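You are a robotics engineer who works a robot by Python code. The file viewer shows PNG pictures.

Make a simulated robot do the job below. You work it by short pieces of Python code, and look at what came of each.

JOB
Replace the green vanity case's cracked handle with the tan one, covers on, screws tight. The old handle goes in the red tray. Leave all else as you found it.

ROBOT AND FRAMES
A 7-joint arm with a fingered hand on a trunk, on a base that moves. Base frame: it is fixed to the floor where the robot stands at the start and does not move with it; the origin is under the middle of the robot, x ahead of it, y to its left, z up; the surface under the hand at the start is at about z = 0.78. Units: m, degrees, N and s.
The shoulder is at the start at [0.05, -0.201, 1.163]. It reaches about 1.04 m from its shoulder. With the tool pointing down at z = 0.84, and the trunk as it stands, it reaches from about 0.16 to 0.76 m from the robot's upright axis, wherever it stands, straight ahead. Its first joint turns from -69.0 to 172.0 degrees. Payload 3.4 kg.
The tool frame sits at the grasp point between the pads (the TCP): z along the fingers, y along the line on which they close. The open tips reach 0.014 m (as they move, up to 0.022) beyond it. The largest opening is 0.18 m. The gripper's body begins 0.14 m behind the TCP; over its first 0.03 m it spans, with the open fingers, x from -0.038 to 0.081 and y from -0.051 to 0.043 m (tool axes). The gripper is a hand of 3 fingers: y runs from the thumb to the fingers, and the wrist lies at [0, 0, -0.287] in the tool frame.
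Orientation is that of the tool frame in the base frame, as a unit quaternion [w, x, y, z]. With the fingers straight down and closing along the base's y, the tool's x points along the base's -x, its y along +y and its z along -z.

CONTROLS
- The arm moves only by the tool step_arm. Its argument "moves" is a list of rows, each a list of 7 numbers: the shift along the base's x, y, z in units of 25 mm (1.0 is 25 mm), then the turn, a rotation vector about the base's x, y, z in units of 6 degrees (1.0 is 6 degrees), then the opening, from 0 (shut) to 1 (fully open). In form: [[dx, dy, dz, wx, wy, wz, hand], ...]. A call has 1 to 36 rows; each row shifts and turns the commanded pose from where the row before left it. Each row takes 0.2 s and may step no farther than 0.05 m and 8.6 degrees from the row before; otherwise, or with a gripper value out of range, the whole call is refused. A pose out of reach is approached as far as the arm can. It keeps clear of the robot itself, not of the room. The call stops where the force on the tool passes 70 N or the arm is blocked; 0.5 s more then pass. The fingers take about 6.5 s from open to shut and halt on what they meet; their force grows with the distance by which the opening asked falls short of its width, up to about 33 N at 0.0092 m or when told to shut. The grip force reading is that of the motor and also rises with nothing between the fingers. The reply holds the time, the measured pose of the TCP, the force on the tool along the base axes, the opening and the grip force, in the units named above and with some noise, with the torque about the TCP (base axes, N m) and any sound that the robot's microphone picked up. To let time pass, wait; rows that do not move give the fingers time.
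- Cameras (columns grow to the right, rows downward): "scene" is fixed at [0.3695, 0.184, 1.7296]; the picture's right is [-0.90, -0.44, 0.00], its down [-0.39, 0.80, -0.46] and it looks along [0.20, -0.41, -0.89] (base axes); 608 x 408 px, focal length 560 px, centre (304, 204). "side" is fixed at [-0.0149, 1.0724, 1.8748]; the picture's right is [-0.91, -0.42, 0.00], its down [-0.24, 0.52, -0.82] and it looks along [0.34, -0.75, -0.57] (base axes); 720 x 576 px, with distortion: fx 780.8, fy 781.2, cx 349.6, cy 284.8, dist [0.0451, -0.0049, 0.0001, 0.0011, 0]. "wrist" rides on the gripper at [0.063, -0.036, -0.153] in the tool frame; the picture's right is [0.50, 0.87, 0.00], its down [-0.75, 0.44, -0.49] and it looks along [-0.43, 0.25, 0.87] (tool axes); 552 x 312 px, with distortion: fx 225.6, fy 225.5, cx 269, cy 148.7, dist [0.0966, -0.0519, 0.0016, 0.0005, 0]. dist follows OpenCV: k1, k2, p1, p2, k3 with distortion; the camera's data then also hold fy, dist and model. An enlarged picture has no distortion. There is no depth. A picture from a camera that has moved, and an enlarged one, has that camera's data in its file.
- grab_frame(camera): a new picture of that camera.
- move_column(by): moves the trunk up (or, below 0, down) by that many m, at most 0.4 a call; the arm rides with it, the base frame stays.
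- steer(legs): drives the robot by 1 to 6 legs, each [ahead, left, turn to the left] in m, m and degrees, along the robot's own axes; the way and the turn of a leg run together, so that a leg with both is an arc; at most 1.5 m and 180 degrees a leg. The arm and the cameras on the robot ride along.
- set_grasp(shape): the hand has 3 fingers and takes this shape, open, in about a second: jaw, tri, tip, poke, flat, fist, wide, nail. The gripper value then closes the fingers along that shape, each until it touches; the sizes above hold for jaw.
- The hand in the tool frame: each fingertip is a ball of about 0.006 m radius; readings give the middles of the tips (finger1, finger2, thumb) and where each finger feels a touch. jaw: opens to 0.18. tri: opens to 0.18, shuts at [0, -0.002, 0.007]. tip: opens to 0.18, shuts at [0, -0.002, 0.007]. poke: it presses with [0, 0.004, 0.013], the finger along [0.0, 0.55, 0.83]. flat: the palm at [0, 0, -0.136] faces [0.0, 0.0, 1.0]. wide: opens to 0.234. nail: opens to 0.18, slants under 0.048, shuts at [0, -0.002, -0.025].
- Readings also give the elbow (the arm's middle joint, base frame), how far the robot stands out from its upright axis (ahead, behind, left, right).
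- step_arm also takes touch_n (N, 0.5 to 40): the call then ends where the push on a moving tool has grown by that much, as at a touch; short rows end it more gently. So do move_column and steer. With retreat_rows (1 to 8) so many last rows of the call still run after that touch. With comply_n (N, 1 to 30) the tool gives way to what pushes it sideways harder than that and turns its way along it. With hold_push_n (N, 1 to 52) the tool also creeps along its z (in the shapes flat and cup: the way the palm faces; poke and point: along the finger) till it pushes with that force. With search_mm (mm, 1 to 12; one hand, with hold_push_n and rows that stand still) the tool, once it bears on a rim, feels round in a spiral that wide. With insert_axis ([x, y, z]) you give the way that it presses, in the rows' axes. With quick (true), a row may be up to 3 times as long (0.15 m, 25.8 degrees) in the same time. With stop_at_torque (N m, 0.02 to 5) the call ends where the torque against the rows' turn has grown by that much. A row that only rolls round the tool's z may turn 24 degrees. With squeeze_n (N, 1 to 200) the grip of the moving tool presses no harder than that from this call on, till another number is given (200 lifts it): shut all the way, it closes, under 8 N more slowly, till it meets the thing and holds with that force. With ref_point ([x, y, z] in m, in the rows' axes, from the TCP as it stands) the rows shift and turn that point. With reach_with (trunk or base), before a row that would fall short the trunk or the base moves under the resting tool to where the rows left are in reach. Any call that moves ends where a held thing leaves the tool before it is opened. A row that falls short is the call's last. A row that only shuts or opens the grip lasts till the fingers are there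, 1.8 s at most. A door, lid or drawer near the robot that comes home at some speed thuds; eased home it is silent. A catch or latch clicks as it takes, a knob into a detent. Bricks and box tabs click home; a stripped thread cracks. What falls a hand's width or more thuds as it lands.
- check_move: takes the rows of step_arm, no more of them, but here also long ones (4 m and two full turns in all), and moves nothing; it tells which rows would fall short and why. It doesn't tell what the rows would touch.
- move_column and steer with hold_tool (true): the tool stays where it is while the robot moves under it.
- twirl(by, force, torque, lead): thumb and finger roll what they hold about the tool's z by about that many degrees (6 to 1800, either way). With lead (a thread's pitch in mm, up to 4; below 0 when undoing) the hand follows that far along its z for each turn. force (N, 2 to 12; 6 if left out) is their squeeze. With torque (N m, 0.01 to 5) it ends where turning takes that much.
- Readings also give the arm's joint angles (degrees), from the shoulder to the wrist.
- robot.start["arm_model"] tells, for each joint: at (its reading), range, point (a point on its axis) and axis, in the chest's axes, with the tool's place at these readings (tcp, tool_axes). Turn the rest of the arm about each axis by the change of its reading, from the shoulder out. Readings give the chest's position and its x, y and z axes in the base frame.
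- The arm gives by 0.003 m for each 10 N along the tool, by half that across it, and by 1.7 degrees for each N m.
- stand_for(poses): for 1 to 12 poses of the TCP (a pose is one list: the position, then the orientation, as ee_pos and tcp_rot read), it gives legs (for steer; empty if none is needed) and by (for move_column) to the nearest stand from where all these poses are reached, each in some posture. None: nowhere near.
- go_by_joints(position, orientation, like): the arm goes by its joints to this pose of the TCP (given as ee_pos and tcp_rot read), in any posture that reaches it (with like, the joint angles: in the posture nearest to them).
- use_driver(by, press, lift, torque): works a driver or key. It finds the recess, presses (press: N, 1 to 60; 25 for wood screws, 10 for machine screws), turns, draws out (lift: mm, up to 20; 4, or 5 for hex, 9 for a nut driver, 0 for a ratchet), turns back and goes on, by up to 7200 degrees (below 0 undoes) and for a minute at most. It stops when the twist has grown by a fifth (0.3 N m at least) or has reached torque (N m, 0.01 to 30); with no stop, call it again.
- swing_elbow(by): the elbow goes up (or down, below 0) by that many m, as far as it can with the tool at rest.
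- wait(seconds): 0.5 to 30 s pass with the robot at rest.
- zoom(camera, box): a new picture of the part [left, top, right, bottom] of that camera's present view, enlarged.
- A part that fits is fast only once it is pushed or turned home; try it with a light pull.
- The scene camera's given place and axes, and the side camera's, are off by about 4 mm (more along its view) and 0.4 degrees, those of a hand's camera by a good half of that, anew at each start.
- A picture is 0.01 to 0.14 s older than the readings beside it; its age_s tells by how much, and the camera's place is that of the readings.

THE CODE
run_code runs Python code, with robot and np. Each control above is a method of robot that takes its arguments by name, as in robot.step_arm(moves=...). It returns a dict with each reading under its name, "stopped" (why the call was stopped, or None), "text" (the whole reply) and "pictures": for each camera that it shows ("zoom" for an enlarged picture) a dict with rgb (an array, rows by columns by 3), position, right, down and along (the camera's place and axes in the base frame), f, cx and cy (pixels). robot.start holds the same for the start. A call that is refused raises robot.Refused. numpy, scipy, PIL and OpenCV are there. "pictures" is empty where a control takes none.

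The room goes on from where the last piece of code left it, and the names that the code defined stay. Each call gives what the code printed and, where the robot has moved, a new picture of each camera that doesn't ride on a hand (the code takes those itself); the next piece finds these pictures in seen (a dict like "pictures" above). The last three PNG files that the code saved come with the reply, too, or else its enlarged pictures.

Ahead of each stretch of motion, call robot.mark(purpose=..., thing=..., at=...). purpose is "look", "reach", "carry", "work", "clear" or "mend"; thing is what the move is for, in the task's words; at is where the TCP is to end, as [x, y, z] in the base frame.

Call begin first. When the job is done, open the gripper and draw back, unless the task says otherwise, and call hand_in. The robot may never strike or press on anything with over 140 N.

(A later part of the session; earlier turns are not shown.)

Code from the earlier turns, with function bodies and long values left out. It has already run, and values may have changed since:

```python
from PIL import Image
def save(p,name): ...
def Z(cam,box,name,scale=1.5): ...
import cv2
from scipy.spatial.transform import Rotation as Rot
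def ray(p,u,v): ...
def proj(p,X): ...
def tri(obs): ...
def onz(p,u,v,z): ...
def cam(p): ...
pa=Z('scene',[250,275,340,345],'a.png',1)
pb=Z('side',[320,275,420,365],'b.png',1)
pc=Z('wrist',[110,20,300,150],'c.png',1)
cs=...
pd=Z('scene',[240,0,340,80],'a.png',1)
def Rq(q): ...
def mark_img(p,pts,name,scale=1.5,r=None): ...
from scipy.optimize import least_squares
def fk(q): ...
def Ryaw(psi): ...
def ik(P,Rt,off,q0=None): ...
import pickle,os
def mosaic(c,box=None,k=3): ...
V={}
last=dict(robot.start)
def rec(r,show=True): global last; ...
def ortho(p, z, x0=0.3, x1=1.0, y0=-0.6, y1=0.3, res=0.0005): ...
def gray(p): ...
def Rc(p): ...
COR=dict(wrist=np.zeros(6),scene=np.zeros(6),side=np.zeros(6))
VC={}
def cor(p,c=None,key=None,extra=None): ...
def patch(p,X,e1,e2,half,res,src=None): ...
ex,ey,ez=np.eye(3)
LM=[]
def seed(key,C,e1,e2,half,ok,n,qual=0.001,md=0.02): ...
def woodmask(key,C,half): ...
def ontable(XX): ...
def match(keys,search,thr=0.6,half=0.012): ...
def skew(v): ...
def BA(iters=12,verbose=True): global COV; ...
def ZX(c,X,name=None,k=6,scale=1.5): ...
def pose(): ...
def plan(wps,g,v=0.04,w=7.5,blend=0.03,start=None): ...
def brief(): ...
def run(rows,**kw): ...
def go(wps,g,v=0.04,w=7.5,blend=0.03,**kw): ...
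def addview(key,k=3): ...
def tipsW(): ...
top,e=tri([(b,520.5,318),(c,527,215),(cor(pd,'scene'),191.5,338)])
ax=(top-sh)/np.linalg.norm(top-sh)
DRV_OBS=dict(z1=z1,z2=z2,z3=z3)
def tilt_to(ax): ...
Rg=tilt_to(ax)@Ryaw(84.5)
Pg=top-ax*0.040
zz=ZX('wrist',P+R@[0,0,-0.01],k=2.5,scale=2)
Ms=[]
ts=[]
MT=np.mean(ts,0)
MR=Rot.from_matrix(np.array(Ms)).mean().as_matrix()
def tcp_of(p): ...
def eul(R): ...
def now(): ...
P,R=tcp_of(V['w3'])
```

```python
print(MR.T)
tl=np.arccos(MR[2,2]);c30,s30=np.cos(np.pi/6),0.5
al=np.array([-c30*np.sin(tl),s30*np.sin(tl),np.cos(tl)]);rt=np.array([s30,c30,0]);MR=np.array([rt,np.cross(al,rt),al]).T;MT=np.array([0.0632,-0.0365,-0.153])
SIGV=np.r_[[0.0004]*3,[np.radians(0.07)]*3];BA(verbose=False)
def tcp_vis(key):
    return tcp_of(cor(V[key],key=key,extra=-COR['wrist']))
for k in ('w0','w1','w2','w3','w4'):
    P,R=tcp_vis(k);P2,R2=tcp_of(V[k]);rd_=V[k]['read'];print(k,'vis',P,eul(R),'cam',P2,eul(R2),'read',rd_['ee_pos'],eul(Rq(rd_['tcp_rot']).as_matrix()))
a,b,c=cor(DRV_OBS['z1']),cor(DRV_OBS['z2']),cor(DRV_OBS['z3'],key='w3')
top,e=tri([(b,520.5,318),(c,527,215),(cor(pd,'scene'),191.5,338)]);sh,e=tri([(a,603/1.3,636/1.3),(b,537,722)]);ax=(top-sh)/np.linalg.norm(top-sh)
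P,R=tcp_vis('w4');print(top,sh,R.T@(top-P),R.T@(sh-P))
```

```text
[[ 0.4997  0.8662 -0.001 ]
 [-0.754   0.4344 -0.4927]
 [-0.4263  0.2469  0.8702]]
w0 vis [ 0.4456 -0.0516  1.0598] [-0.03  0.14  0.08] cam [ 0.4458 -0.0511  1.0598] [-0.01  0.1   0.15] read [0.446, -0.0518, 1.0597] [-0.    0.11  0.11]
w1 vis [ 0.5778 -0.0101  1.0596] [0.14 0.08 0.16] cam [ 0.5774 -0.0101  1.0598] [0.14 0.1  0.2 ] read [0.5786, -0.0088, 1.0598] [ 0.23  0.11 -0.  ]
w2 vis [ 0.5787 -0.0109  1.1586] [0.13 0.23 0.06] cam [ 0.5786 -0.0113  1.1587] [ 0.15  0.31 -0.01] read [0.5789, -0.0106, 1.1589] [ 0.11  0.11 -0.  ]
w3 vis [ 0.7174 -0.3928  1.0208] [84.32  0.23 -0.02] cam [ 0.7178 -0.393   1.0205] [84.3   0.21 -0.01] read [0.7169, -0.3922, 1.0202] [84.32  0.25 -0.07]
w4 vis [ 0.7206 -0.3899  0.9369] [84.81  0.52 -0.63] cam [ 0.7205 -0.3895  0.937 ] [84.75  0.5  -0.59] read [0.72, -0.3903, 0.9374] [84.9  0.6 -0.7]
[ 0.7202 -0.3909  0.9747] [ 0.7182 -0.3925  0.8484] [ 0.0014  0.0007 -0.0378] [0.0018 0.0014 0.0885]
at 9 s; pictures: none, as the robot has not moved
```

```python
Rg=tilt_to(ax)@Ryaw(84.5);Pg=top-ax*0.040
rows=plan([(Pg,Rg)],0.23,start=(P,R))+[[0]*6+[0.23]]+[[0]*6+[0.0]]*2
run(rows)
def locate(key,k=3):
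    V[key]=mosaic('wrist',k=k);V[key]['read']=last;gray(V[key]);n=match([key],0.004,0.72)[key]
    Ls=[L for L in LM if key in L['obs'] and len(L['obs'])>3];XX=np.array([L['X'] for L in Ls]);uv=np.array([L['obs'][key] for L in Ls])
    def res(x):
        p=cor(V[key],extra=x*SIGV);c=(XX-p['position'])@Rc(p)
        return np.r_[((c[:,:2]/c[:,2:]*p['f']+[p['cx'],p['cy']]-uv)/0.15).ravel(),x*0.5]
    r=least_squares(res,np.zeros(6),loss='soft_l1');r=least_squares(res,r.x,loss='cauchy',f_scale=1.5);VC[key]=r.x*SIGV
    P,R=tcp_vis(key);print(key,'n',len(Ls),'med px',(np.median(abs(r.fun[:-6]))*0.15).round(2),'vis',P,eul(R),'corr',r.x.round(1));return P,R
P,R=locate('w5')
zz=ZX('wrist',P+R@[0,0,-0.01],k=2.5,scale=2);mark_img(cor(zz,key='w5'),[P+R@[0,0,z] for z in (-0.04,0.066,0.087)],'c.png',1)
zz=ZX('side',P+R@[0,0,0.02],k=6);mark_img(cor(zz),[P+R@[0,0,z] for z in (-0.04,0.066,0.087)],'b.png',1)
```

```text
t 11.1 P [ 0.7191 -0.3925  0.9346] yaw,ry,rx [84.26  1.26 -0.83] F [-0.7, -0.7, -0.5] T [-0.02, 0.07, 0.01] gap 0.0239 grip 33.3 STOP: None
   tips [[0.0149, 0.0087, 0.0078], [-0.0128, 0.0086, 0.0066], [-0.0008, -0.0151, 0.0053]] q [87.3, 60.6, -88.7, 71.1, -92.1, 88.2, 16.3]
    mean force: [-0.37, -0.29, 0.21]
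    touch: [[0.013, 0.0089, 0.0071], [-0.0113, 0.0085, 0.007], [0.0003, -0.0122, 0.0045]]
    joints allow a turn about the tool's z of: [150.0, -180.0]
w5 n 93 med px 0.04 vis [ 0.719  -0.3915  0.9337] [84.32  1.17 -0.78] corr [-1.3  0.5  3.1  0.2 -0.6  0.4]
at 11 s; pictures: scene, side, c.png, b.png
```

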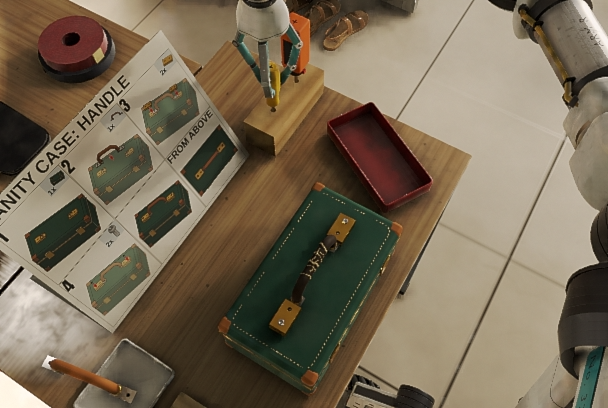

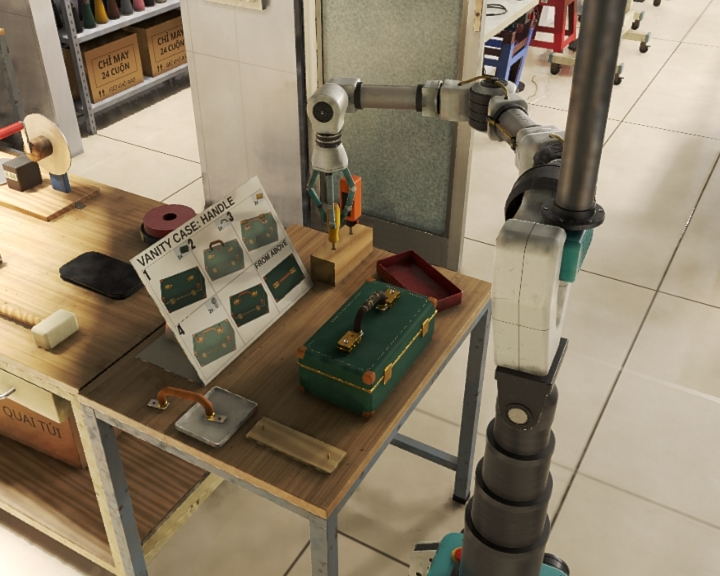

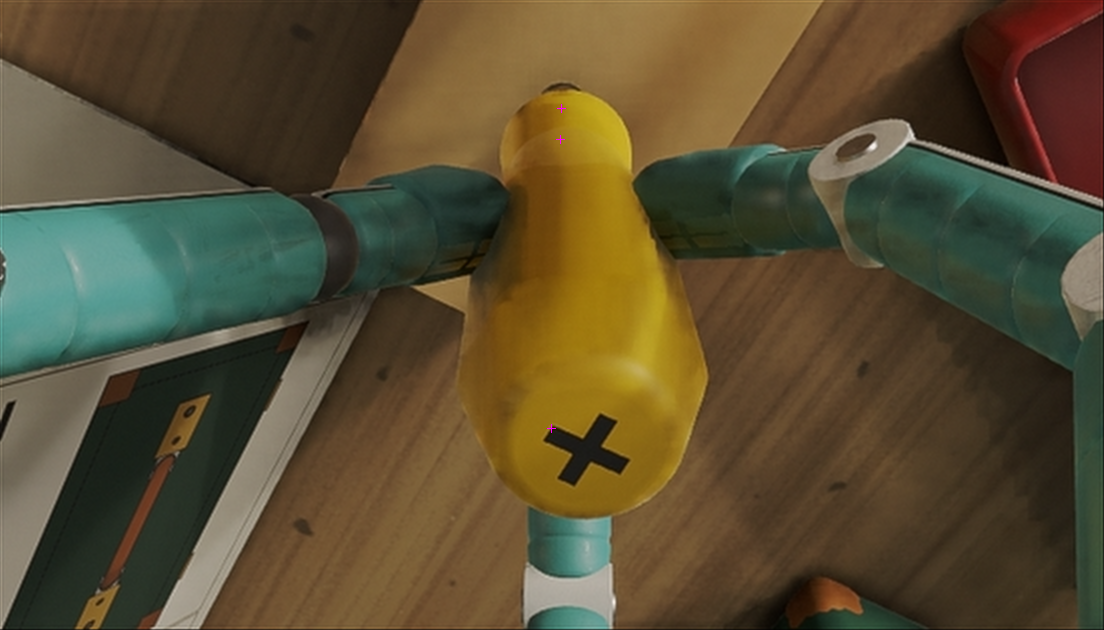

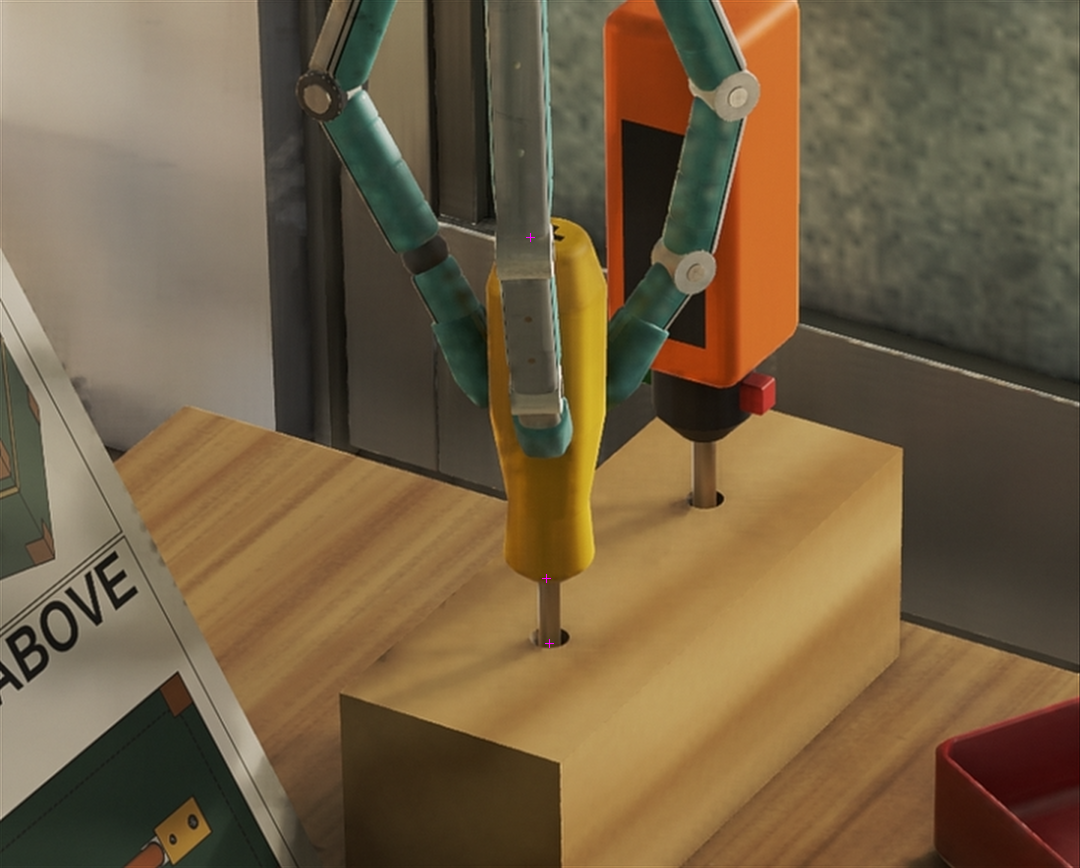

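```python
GRIP1=(P.copy(),R.copy())
def topview(p,X,half=0.03,res=0.0001,grid=0.005):
    # up = +x, left = +y
    im=patch(p,np.array(X,float),-ey,-ex,half,res,src=p['rgb']).copy();n=im.shape[0]//2
    if grid:
        st=int(round(grid/res))
        for i in range(n%st,im.shape[0],st):
            for j in range(n%st,im.shape[0],st): cv2.circle(im,(j,i),1,(255,0,255),-1)
        cv2.drawMarker(im,(n,n),(255,0,0),cv2.MARKER_CROSS,9)
    return im
A_,B_,C_=cor(pa,'scene'),cor(pb,'side'),cor(pc,'wrist','w0')
SA=tri([(A_,223,273),(B_,205,423),(C_,434,267)])[0];SB=tri([(B_,502,103),(C_,112,57)])[0];ZC=np.mean([tri([(A_,*a),(B_,*b),(C_,*c)])[0][2] for a,b,c in cs]);print(SA,SB,ZC)
REF={}
for n_,S in (('A',SA),('B',SB)):
    for c in ('scene','side'): REF[n_,c]=ZX(c,S+[0,-0.012 if n_=='A' else 0.012,-0.004],k=10)
Image.fromarray(np.vstack([np.hstack([topview(cor(REF[n_,c]),S,0.01,0.00004,0.002) for n_,S in (('A',SA),('B',SB))]) for c in ('scene','side')])).save('a.png')
```

```text
[ 0.5032 -0.0111  0.9097] [ 0.4852 -0.2065  0.9093] 0.9058797010381705
at 11 s; pictures: a.png
```

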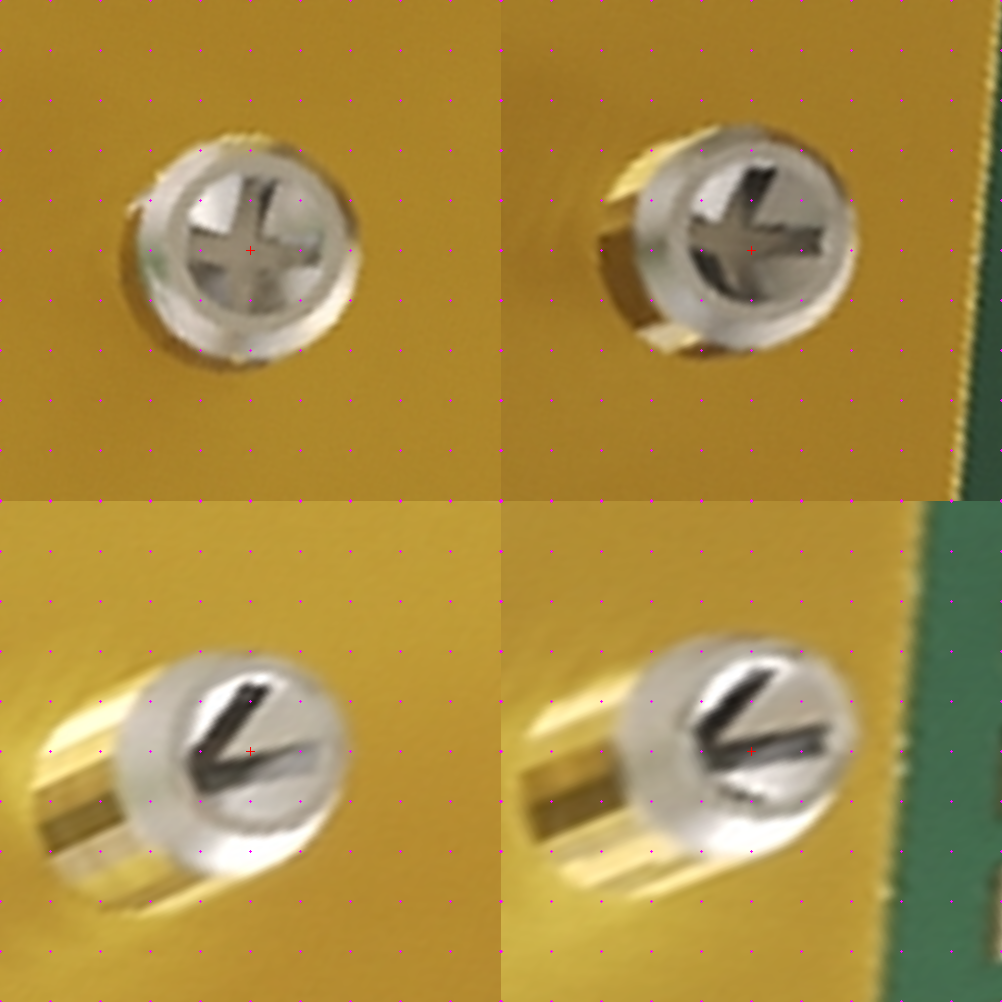

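```python
SA=np.array([0.5034,-0.0111,0.9097]);SB=np.array([0.4858,-0.2066,0.9097])
robot.mark(purpose='carry',thing='yellow screwdriver to the right cover screw',at=[0.486,-0.207,1.07])
P,R=tcp_vis('w5')
rows=plan([([P[0]-0.0005,P[1]-0.001,1.0],Ryaw(84.5))],0,v=0.02,start=(P,R))
rows=rows[:-2];Pm=P+np.sum(rows,0)[:3]*0.025
Rm=R
for r_ in rows: Rm=Rot.from_rotvec(np.radians(np.array(r_[3:6])*6)).as_matrix()@Rm
rows+=plan([([Pm[0],Pm[1],1.085],Ryaw(84.5)),([SB[0],SB[1],1.078],None)],0,blend=0.05,start=(Pm,Rm))
run(rows)
P,R=locate('w6')
axp=[P+R@[0,0,z] for z in (-0.04,0.066,0.12,0.14,0.15)]
z1=ZX('scene',SB+[0,0,0.02],k=8);mark_img(cor(z1),axp,'a.png',1)
z2=ZX('side',SB+[0,0,0.03],k=10);mark_img(cor(z2),axp,'b.png',1)
z3=ZX('wrist',SB+[0,0,0.03],k=7,scale=2);mark_img(cor(z3,key='w6'),axp+[SB],'c.png',1)
```

```text
t 14.9 P [ 0.485  -0.2061  1.0783] yaw,ry,rx [84.25  0.16  0.01] F [0.0, 0.0, -0.4] T [0.01, 0.0, 0.01] gap 0.0239 grip 33.0 STOP: None
   tips [[0.0149, 0.0087, 0.0078], [-0.0136, 0.0079, 0.0075], [-0.0008, -0.0151, 0.0053]] q [99.4, 69.6, -81.5, 125.3, -78.6, 101.4, 62.9]
    touch: [[0.012, 0.0082, 0.0067], [-0.0102, 0.0074, 0.0068], [0.0001, -0.0118, 0.0056]]
    joints allow a turn about the tool's z of: [110.0, -230.0]
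w6 n 61 med px 0.06 vis [ 0.4854 -0.2054  1.0778] [84.25  0.03  0.03] corr [-1.4  2.9  1.5  0.1 -0.5 -0.4]
at 15 s; pictures: scene, side, a.png, b.png, c.png
```

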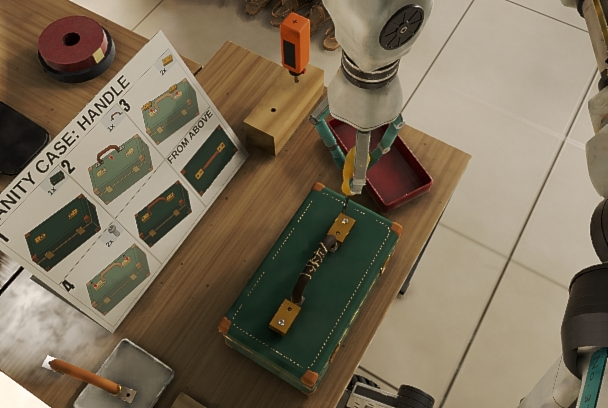

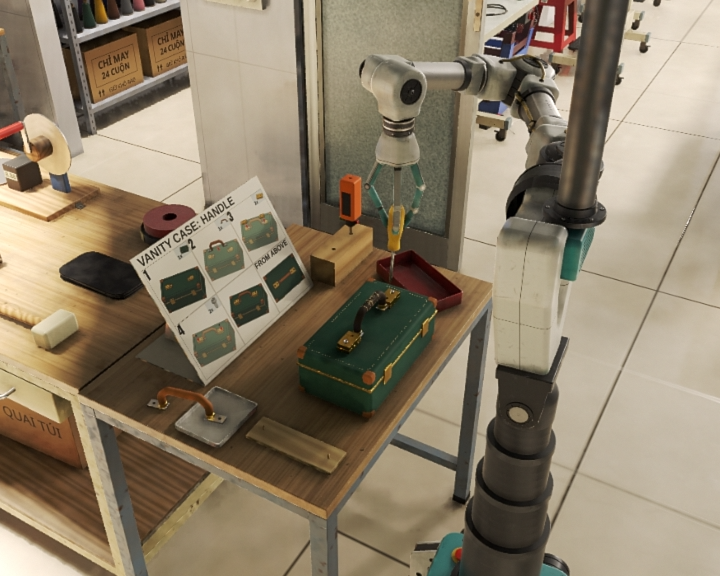

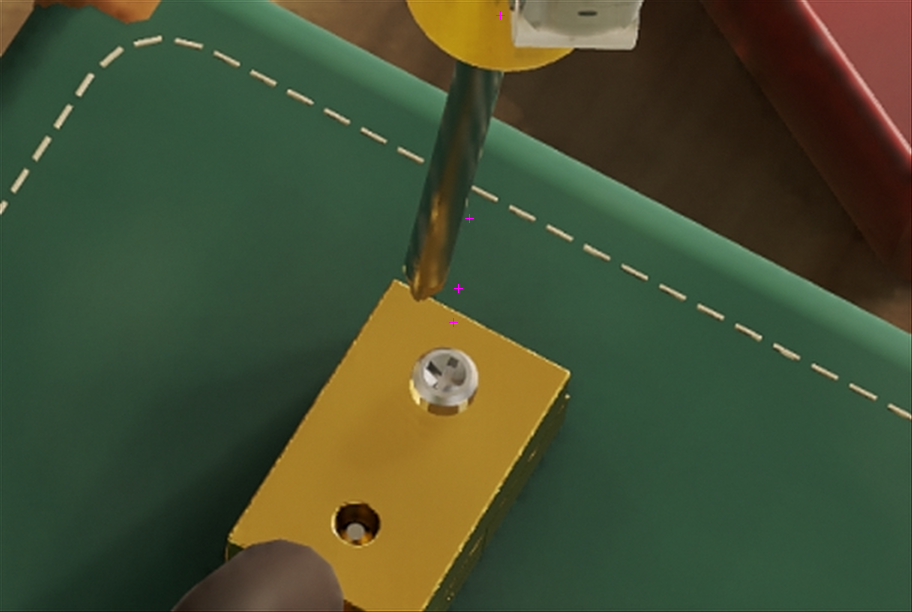

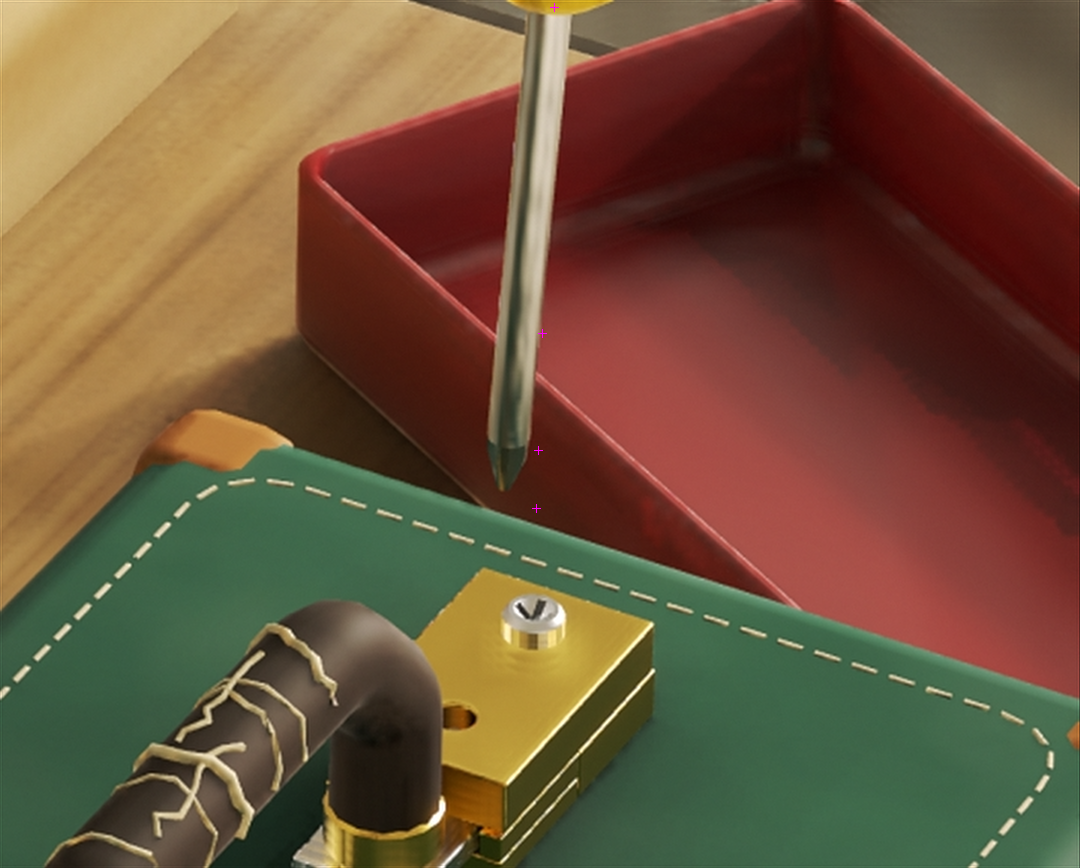

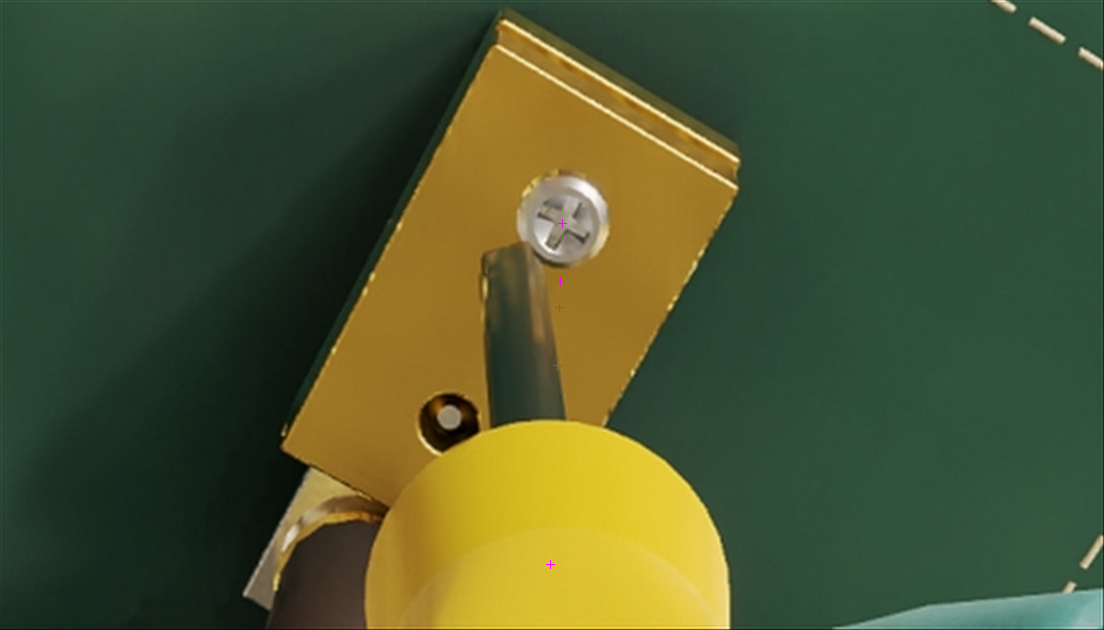

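```python
a,b,c=cor(z1),cor(z2),cor(z3,key='w6')
tip,e=tri([(a,421,299),(b,503,489)]);print(tip,e,R.T@(tip-P),proj(c,tip))
def axis_from(views):
    N=[]
    for p,uv1,uv2 in views:
        n=np.cross(ray(p,*uv1)[1],ray(p,*uv2)[1]);N.append(n/np.linalg.norm(n))
    d=np.linalg.svd(np.array(N))[2][-1];return d*np.sign(d[2])
z4=ZX('wrist',P+R@[0,0,-0.01],'c.png',k=2.5,scale=2)
z5=ZX('side',P+R@[0,0,0.03],'b.png',k=5)
```

```text
[ 0.4906 -0.2056  0.9295] [0.0002 0.0002] [-0.0002 -0.0052  0.1483] [510.1247 259.1188]
at 15 s; pictures: c.png, b.png
```

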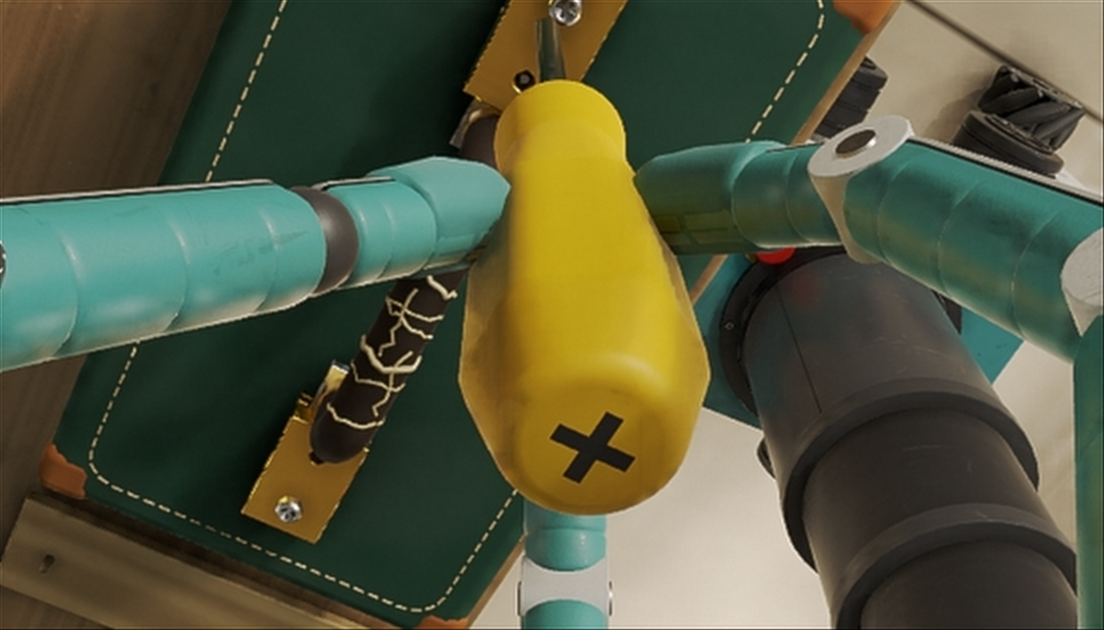

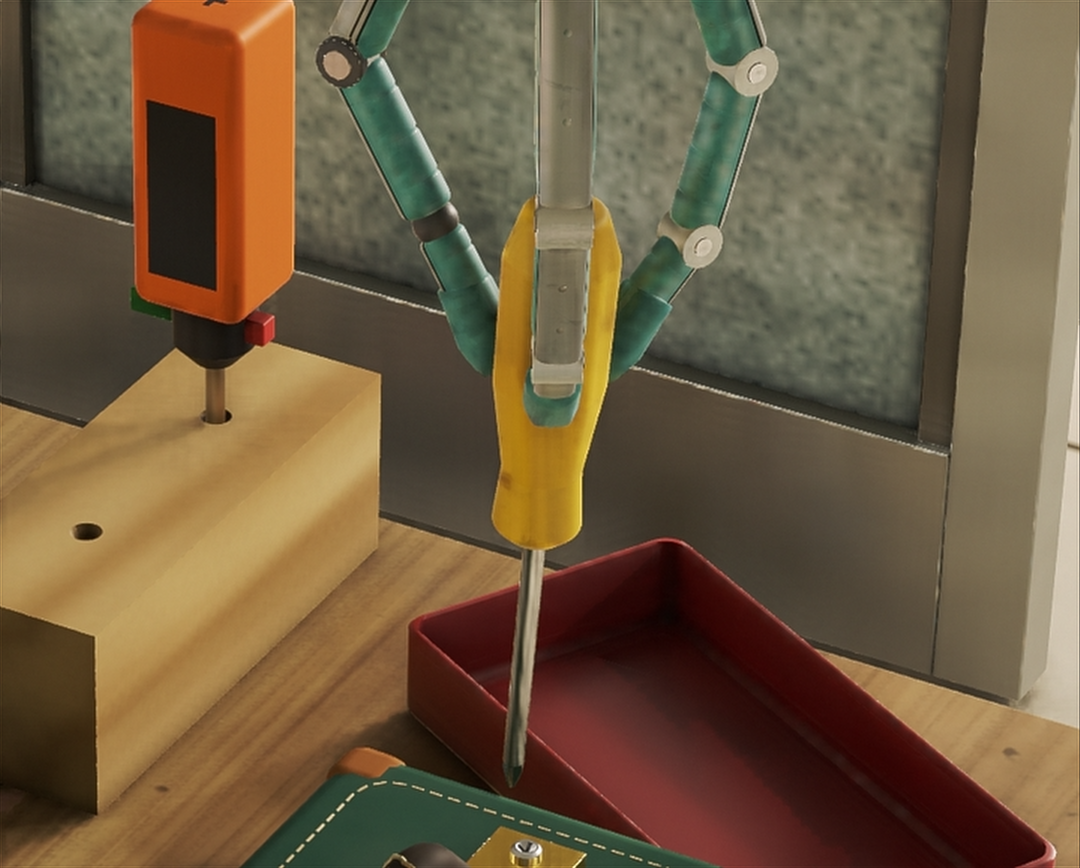

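```python
TIP=R.T@(tip-P)
robot.mark(purpose='work',thing='undo the right cover screw',at=[0.4806,-0.2066,1.057])
Rt=Ryaw(84.5)
run(plan([(SB+[0,0,0.005]-Rt@TIP,Rt)],0,v=0.008,start=(P,R))+[[0]*7])
def tiplook(S,k=14):
    z1=ZX('scene',S+[0,0,0.004],k=k,scale=1);z2=ZX('side',S+[0,0,0.004],k=k*1.3,scale=1);z3=ZX('wrist',S,k=9,scale=1)
    ims=[]
    for z in (z1,z2,z3):
        im=np.zeros((580,z['rgb'].shape[1],3),np.uint8);h=min(580,z['rgb'].shape[0]);im[:h]=z['rgb'][:h];ims.append(im)
    Image.fromarray(np.hstack(ims)).save('a.png');print([z['rgb'].shape for z in (z1,z2,z3)]);return cor(z1),cor(z2),cor(z3)
a,b,c=tiplook(SB)
```

```text
t 16.3 P [ 0.4809 -0.2072  1.0625] yaw,ry,rx [84.89  0.15  0.17] F [0.1, -0.5, -1.3] T [-0.02, 0.02, 0.0] gap 0.0243 grip 33.4 STOP: None
   tips [[0.0149, 0.0087, 0.0078], [-0.0129, 0.0084, 0.0068], [-0.0008, -0.0151, 0.0053]] q [97.8, 70.7, -82.1, 126.5, -80.0, 100.0, 62.2]
    touch: [[0.013, 0.0087, 0.0074], [-0.011, 0.0067, 0.0062], [0.0007, -0.0117, 0.0061]]
    joints allow a turn about the tool's z of: [110.0, -230.0]
[(408, 608, 3), (579, 720, 3), (315, 552, 3)]
at 16 s; pictures: scene, side, a.png
```

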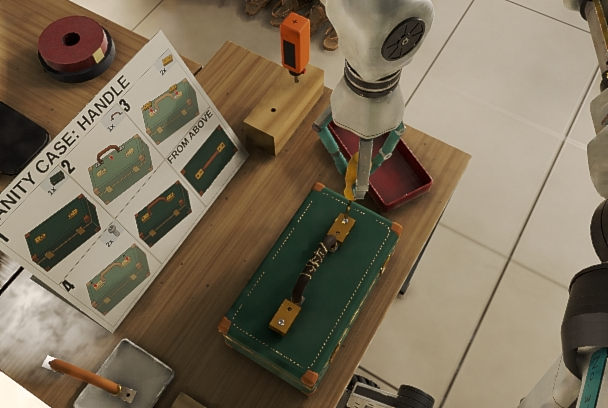

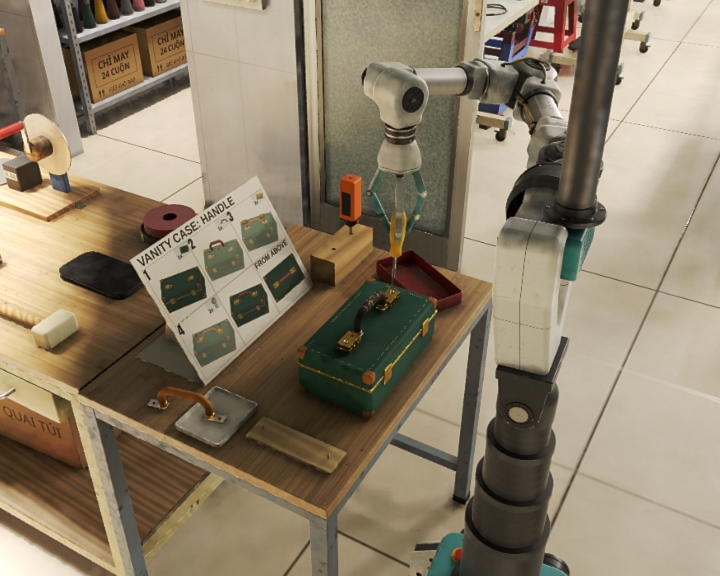

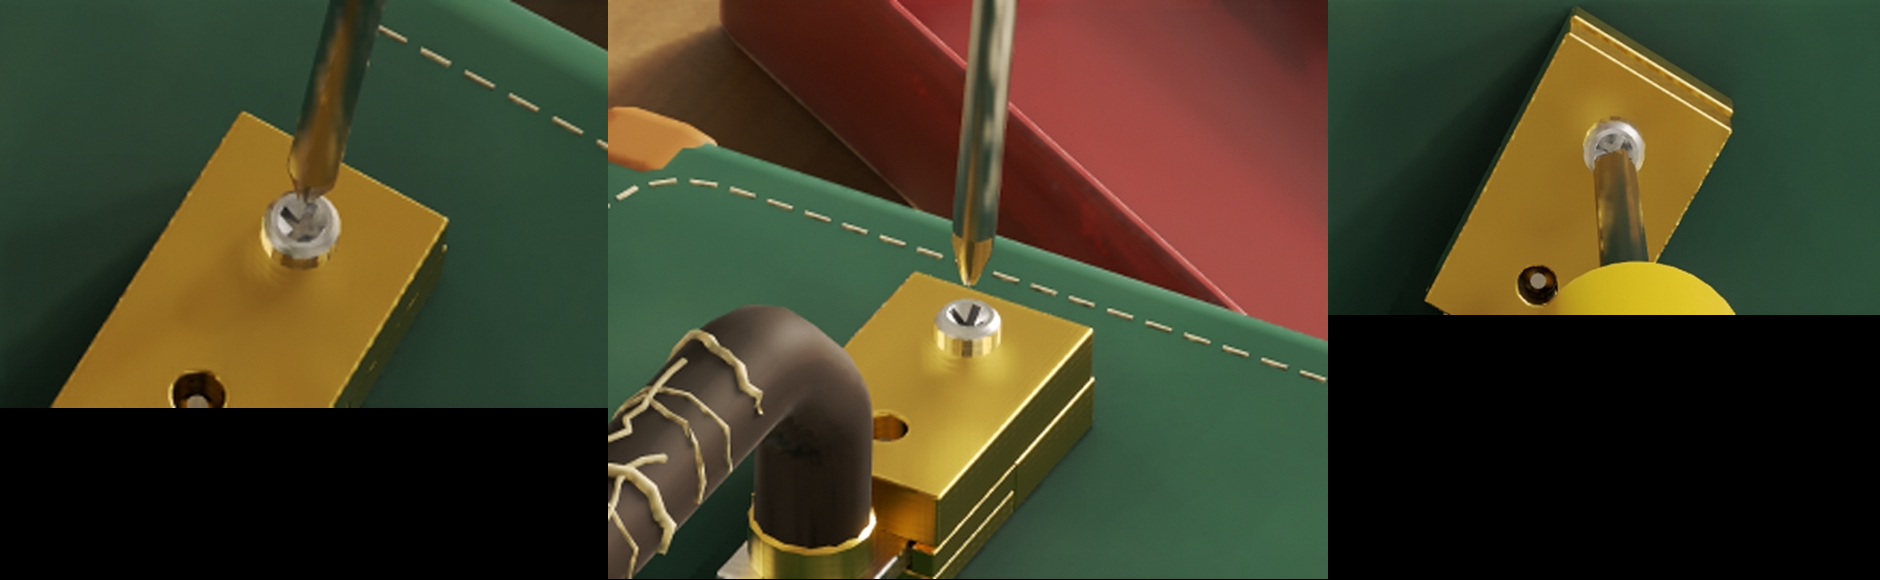

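```python
print(tri([(a,304,203),(b,969-608,286)])[0]-SB)
r=rec(robot.use_driver(by=-360,press=10),False);brief()
a,b,c=tiplook(SB)
P,R=pose();z4=ZX('wrist',P+R@[0,0,-0.01],'c.png',k=2.5,scale=2)
```

```text
[-0.0001  0.0002  0.0048]
Traceback (most recent call last):
  File "code31", line 2, in <module>
    r=rec(robot.use_driver(by=-360,press=10),False);brief()
          ~~~~~~~~~~~~~~~~^^^^^^^^^^^^^^^^^^
Refused: null is not a number from 0 to 20
at 16 s; pictures: none, as the robot has not moved
```

```python
r=rec(robot.use_driver(by=-360,press=10,lift=4,torque=1.5),False);brief()
a,b,c=tiplook(SB)
P,R=pose();z4=ZX('wrist',P+R@[0,0,-0.01],'c.png',k=2.5,scale=2)
```

```text
t 16.3 P [ 0.4809 -0.2072  1.0625] yaw,ry,rx [84.89  0.15  0.17] F [1.0, -0.5, -1.2] T [-0.02, 0.02, 0.04] gap 0.0243 grip 33.0 STOP: fingers can't tell where a hand driver's tip is: roll it with them, or take a power driver
   tips [[0.0149, 0.0087, 0.0078], [-0.0129, 0.0084, 0.0068], [-0.0008, -0.0151, 0.0053]] q [97.8, 70.7, -82.1, 126.5, -80.0, 100.0, 62.2]
    touch: [[0.0134, 0.0081, 0.006], [-0.0113, 0.007, 0.0066], [-0.0003, -0.0117, 0.0059]]
    turned: 0.0
    stopped: fingers can't tell where a hand driver's tip is: roll it with them, or take a power driver
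[(408, 608, 3), (579, 720, 3), (315, 552, 3)]
at 16 s; pictures: scene, side, a.png, c.png
```

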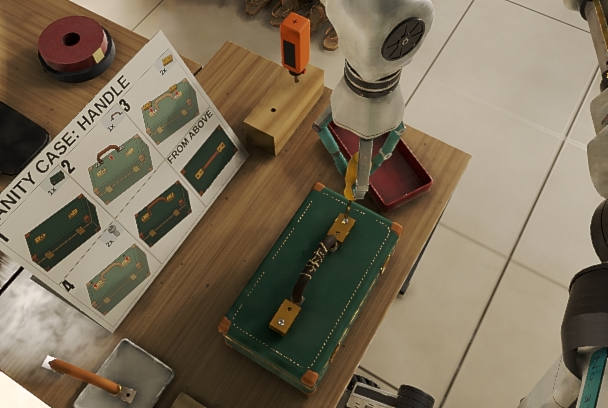

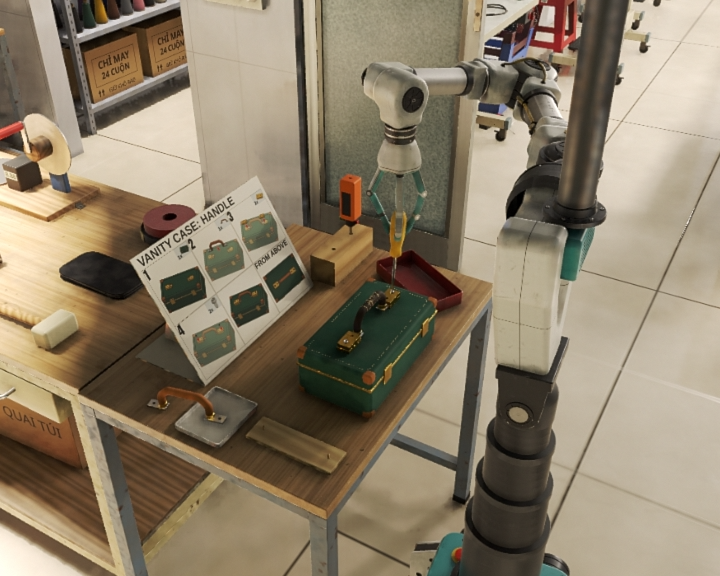

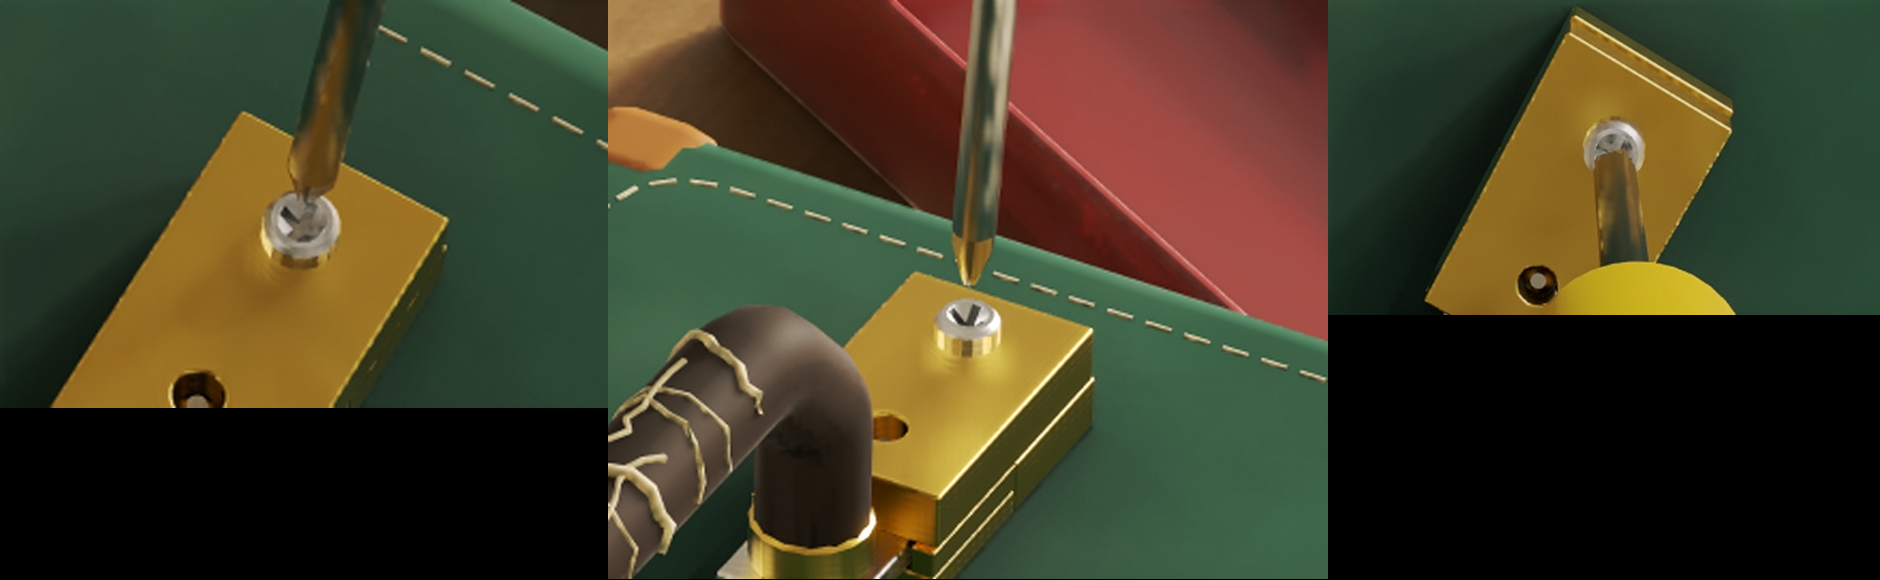

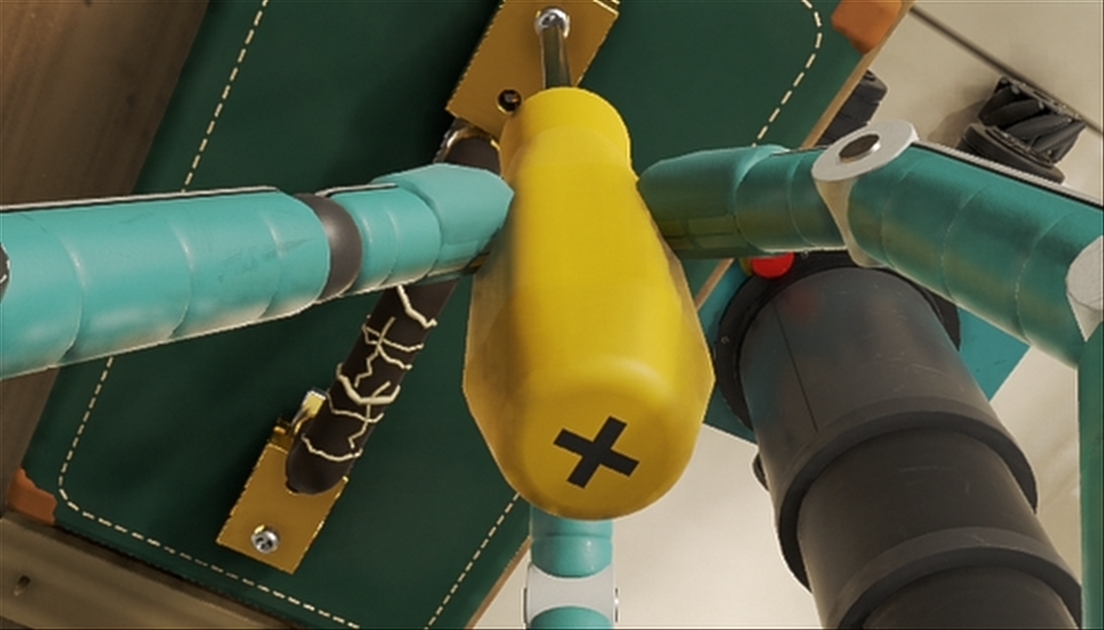

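```python
run([[0,0,-0.12,0,0,0,0]]*2+[[0]*7]*4,hold_push_n=10)
a,b,c=tiplook(SB);os.replace('a.png','b.png')
P,R=now();print(P,P+R@TIP-SB)
run([[0,0,0,0,0,0.6,0]]+[[0,0,0,0,0,1.15,0]]*6,hold_push_n=10,ref_point=[float(x) for x in R@TIP])
a,b,c=tiplook(SB)
P,R=now();print(P,P+R@TIP-SB);z4=ZX('wrist',P+R@[0,0,-0.01],'c.png',k=2.5,scale=2)
```

```text
t 17.6 P [ 0.4791 -0.2063  1.0542] yaw,ry,rx [84.73 -0.01  0.16] F [0.4, -0.2, 10.8] T [0.0, -0.03, 0.03] gap 0.0246 grip 33.3 STOP: None
   tips [[0.0148, 0.0091, 0.0064], [-0.0139, 0.0088, 0.0059], [-0.0008, -0.0151, 0.0053]] q [96.7, 71.0, -82.3, 126.8, -81.1, 99.1, 62.0]
    mean force: [-0.38, -0.03, 12.76]
    touch: [[0.0119, 0.0081, 0.0065], [-0.0109, 0.0071, 0.0057], [0.0001, -0.0117, 0.0062]]
    joints allow a turn about the tool's z of: [110.0, -230.0]
[(408, 608, 3), (579, 720, 3), (315, 552, 3)]
[ 0.4808 -0.2078  1.0551] [ 0.0002 -0.0014 -0.0029]
t 19.7 P [ 0.4817 -0.212   1.0551] yaw,ry,rx [129.69  -0.19   0.41] F [-1.6, -0.1, 8.1] T [0.06, -0.03, 0.01] gap 0.0243 grip 33.3 STOP: None
   tips [[0.0148, 0.0091, 0.0064], [-0.0142, 0.0079, 0.0056], [-0.0006, -0.0151, 0.0059]] q [94.0, 71.8, -79.1, 126.6, -81.5, 99.8, 16.1]
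    touch: [[0.0126, 0.0066, 0.0062], [-0.0108, 0.0068, 0.0059], [0.0003, -0.0135, 0.0059]]
    joints allow a turn about the tool's z of: [150.0, -180.0]
[(408, 608, 3), (579, 720, 3), (315, 552, 3)]
[ 0.482  -0.2128  1.0558] [ 0.0008 -0.0015 -0.0022]
at 20 s; pictures: scene, side, b.png, a.png, c.png
```

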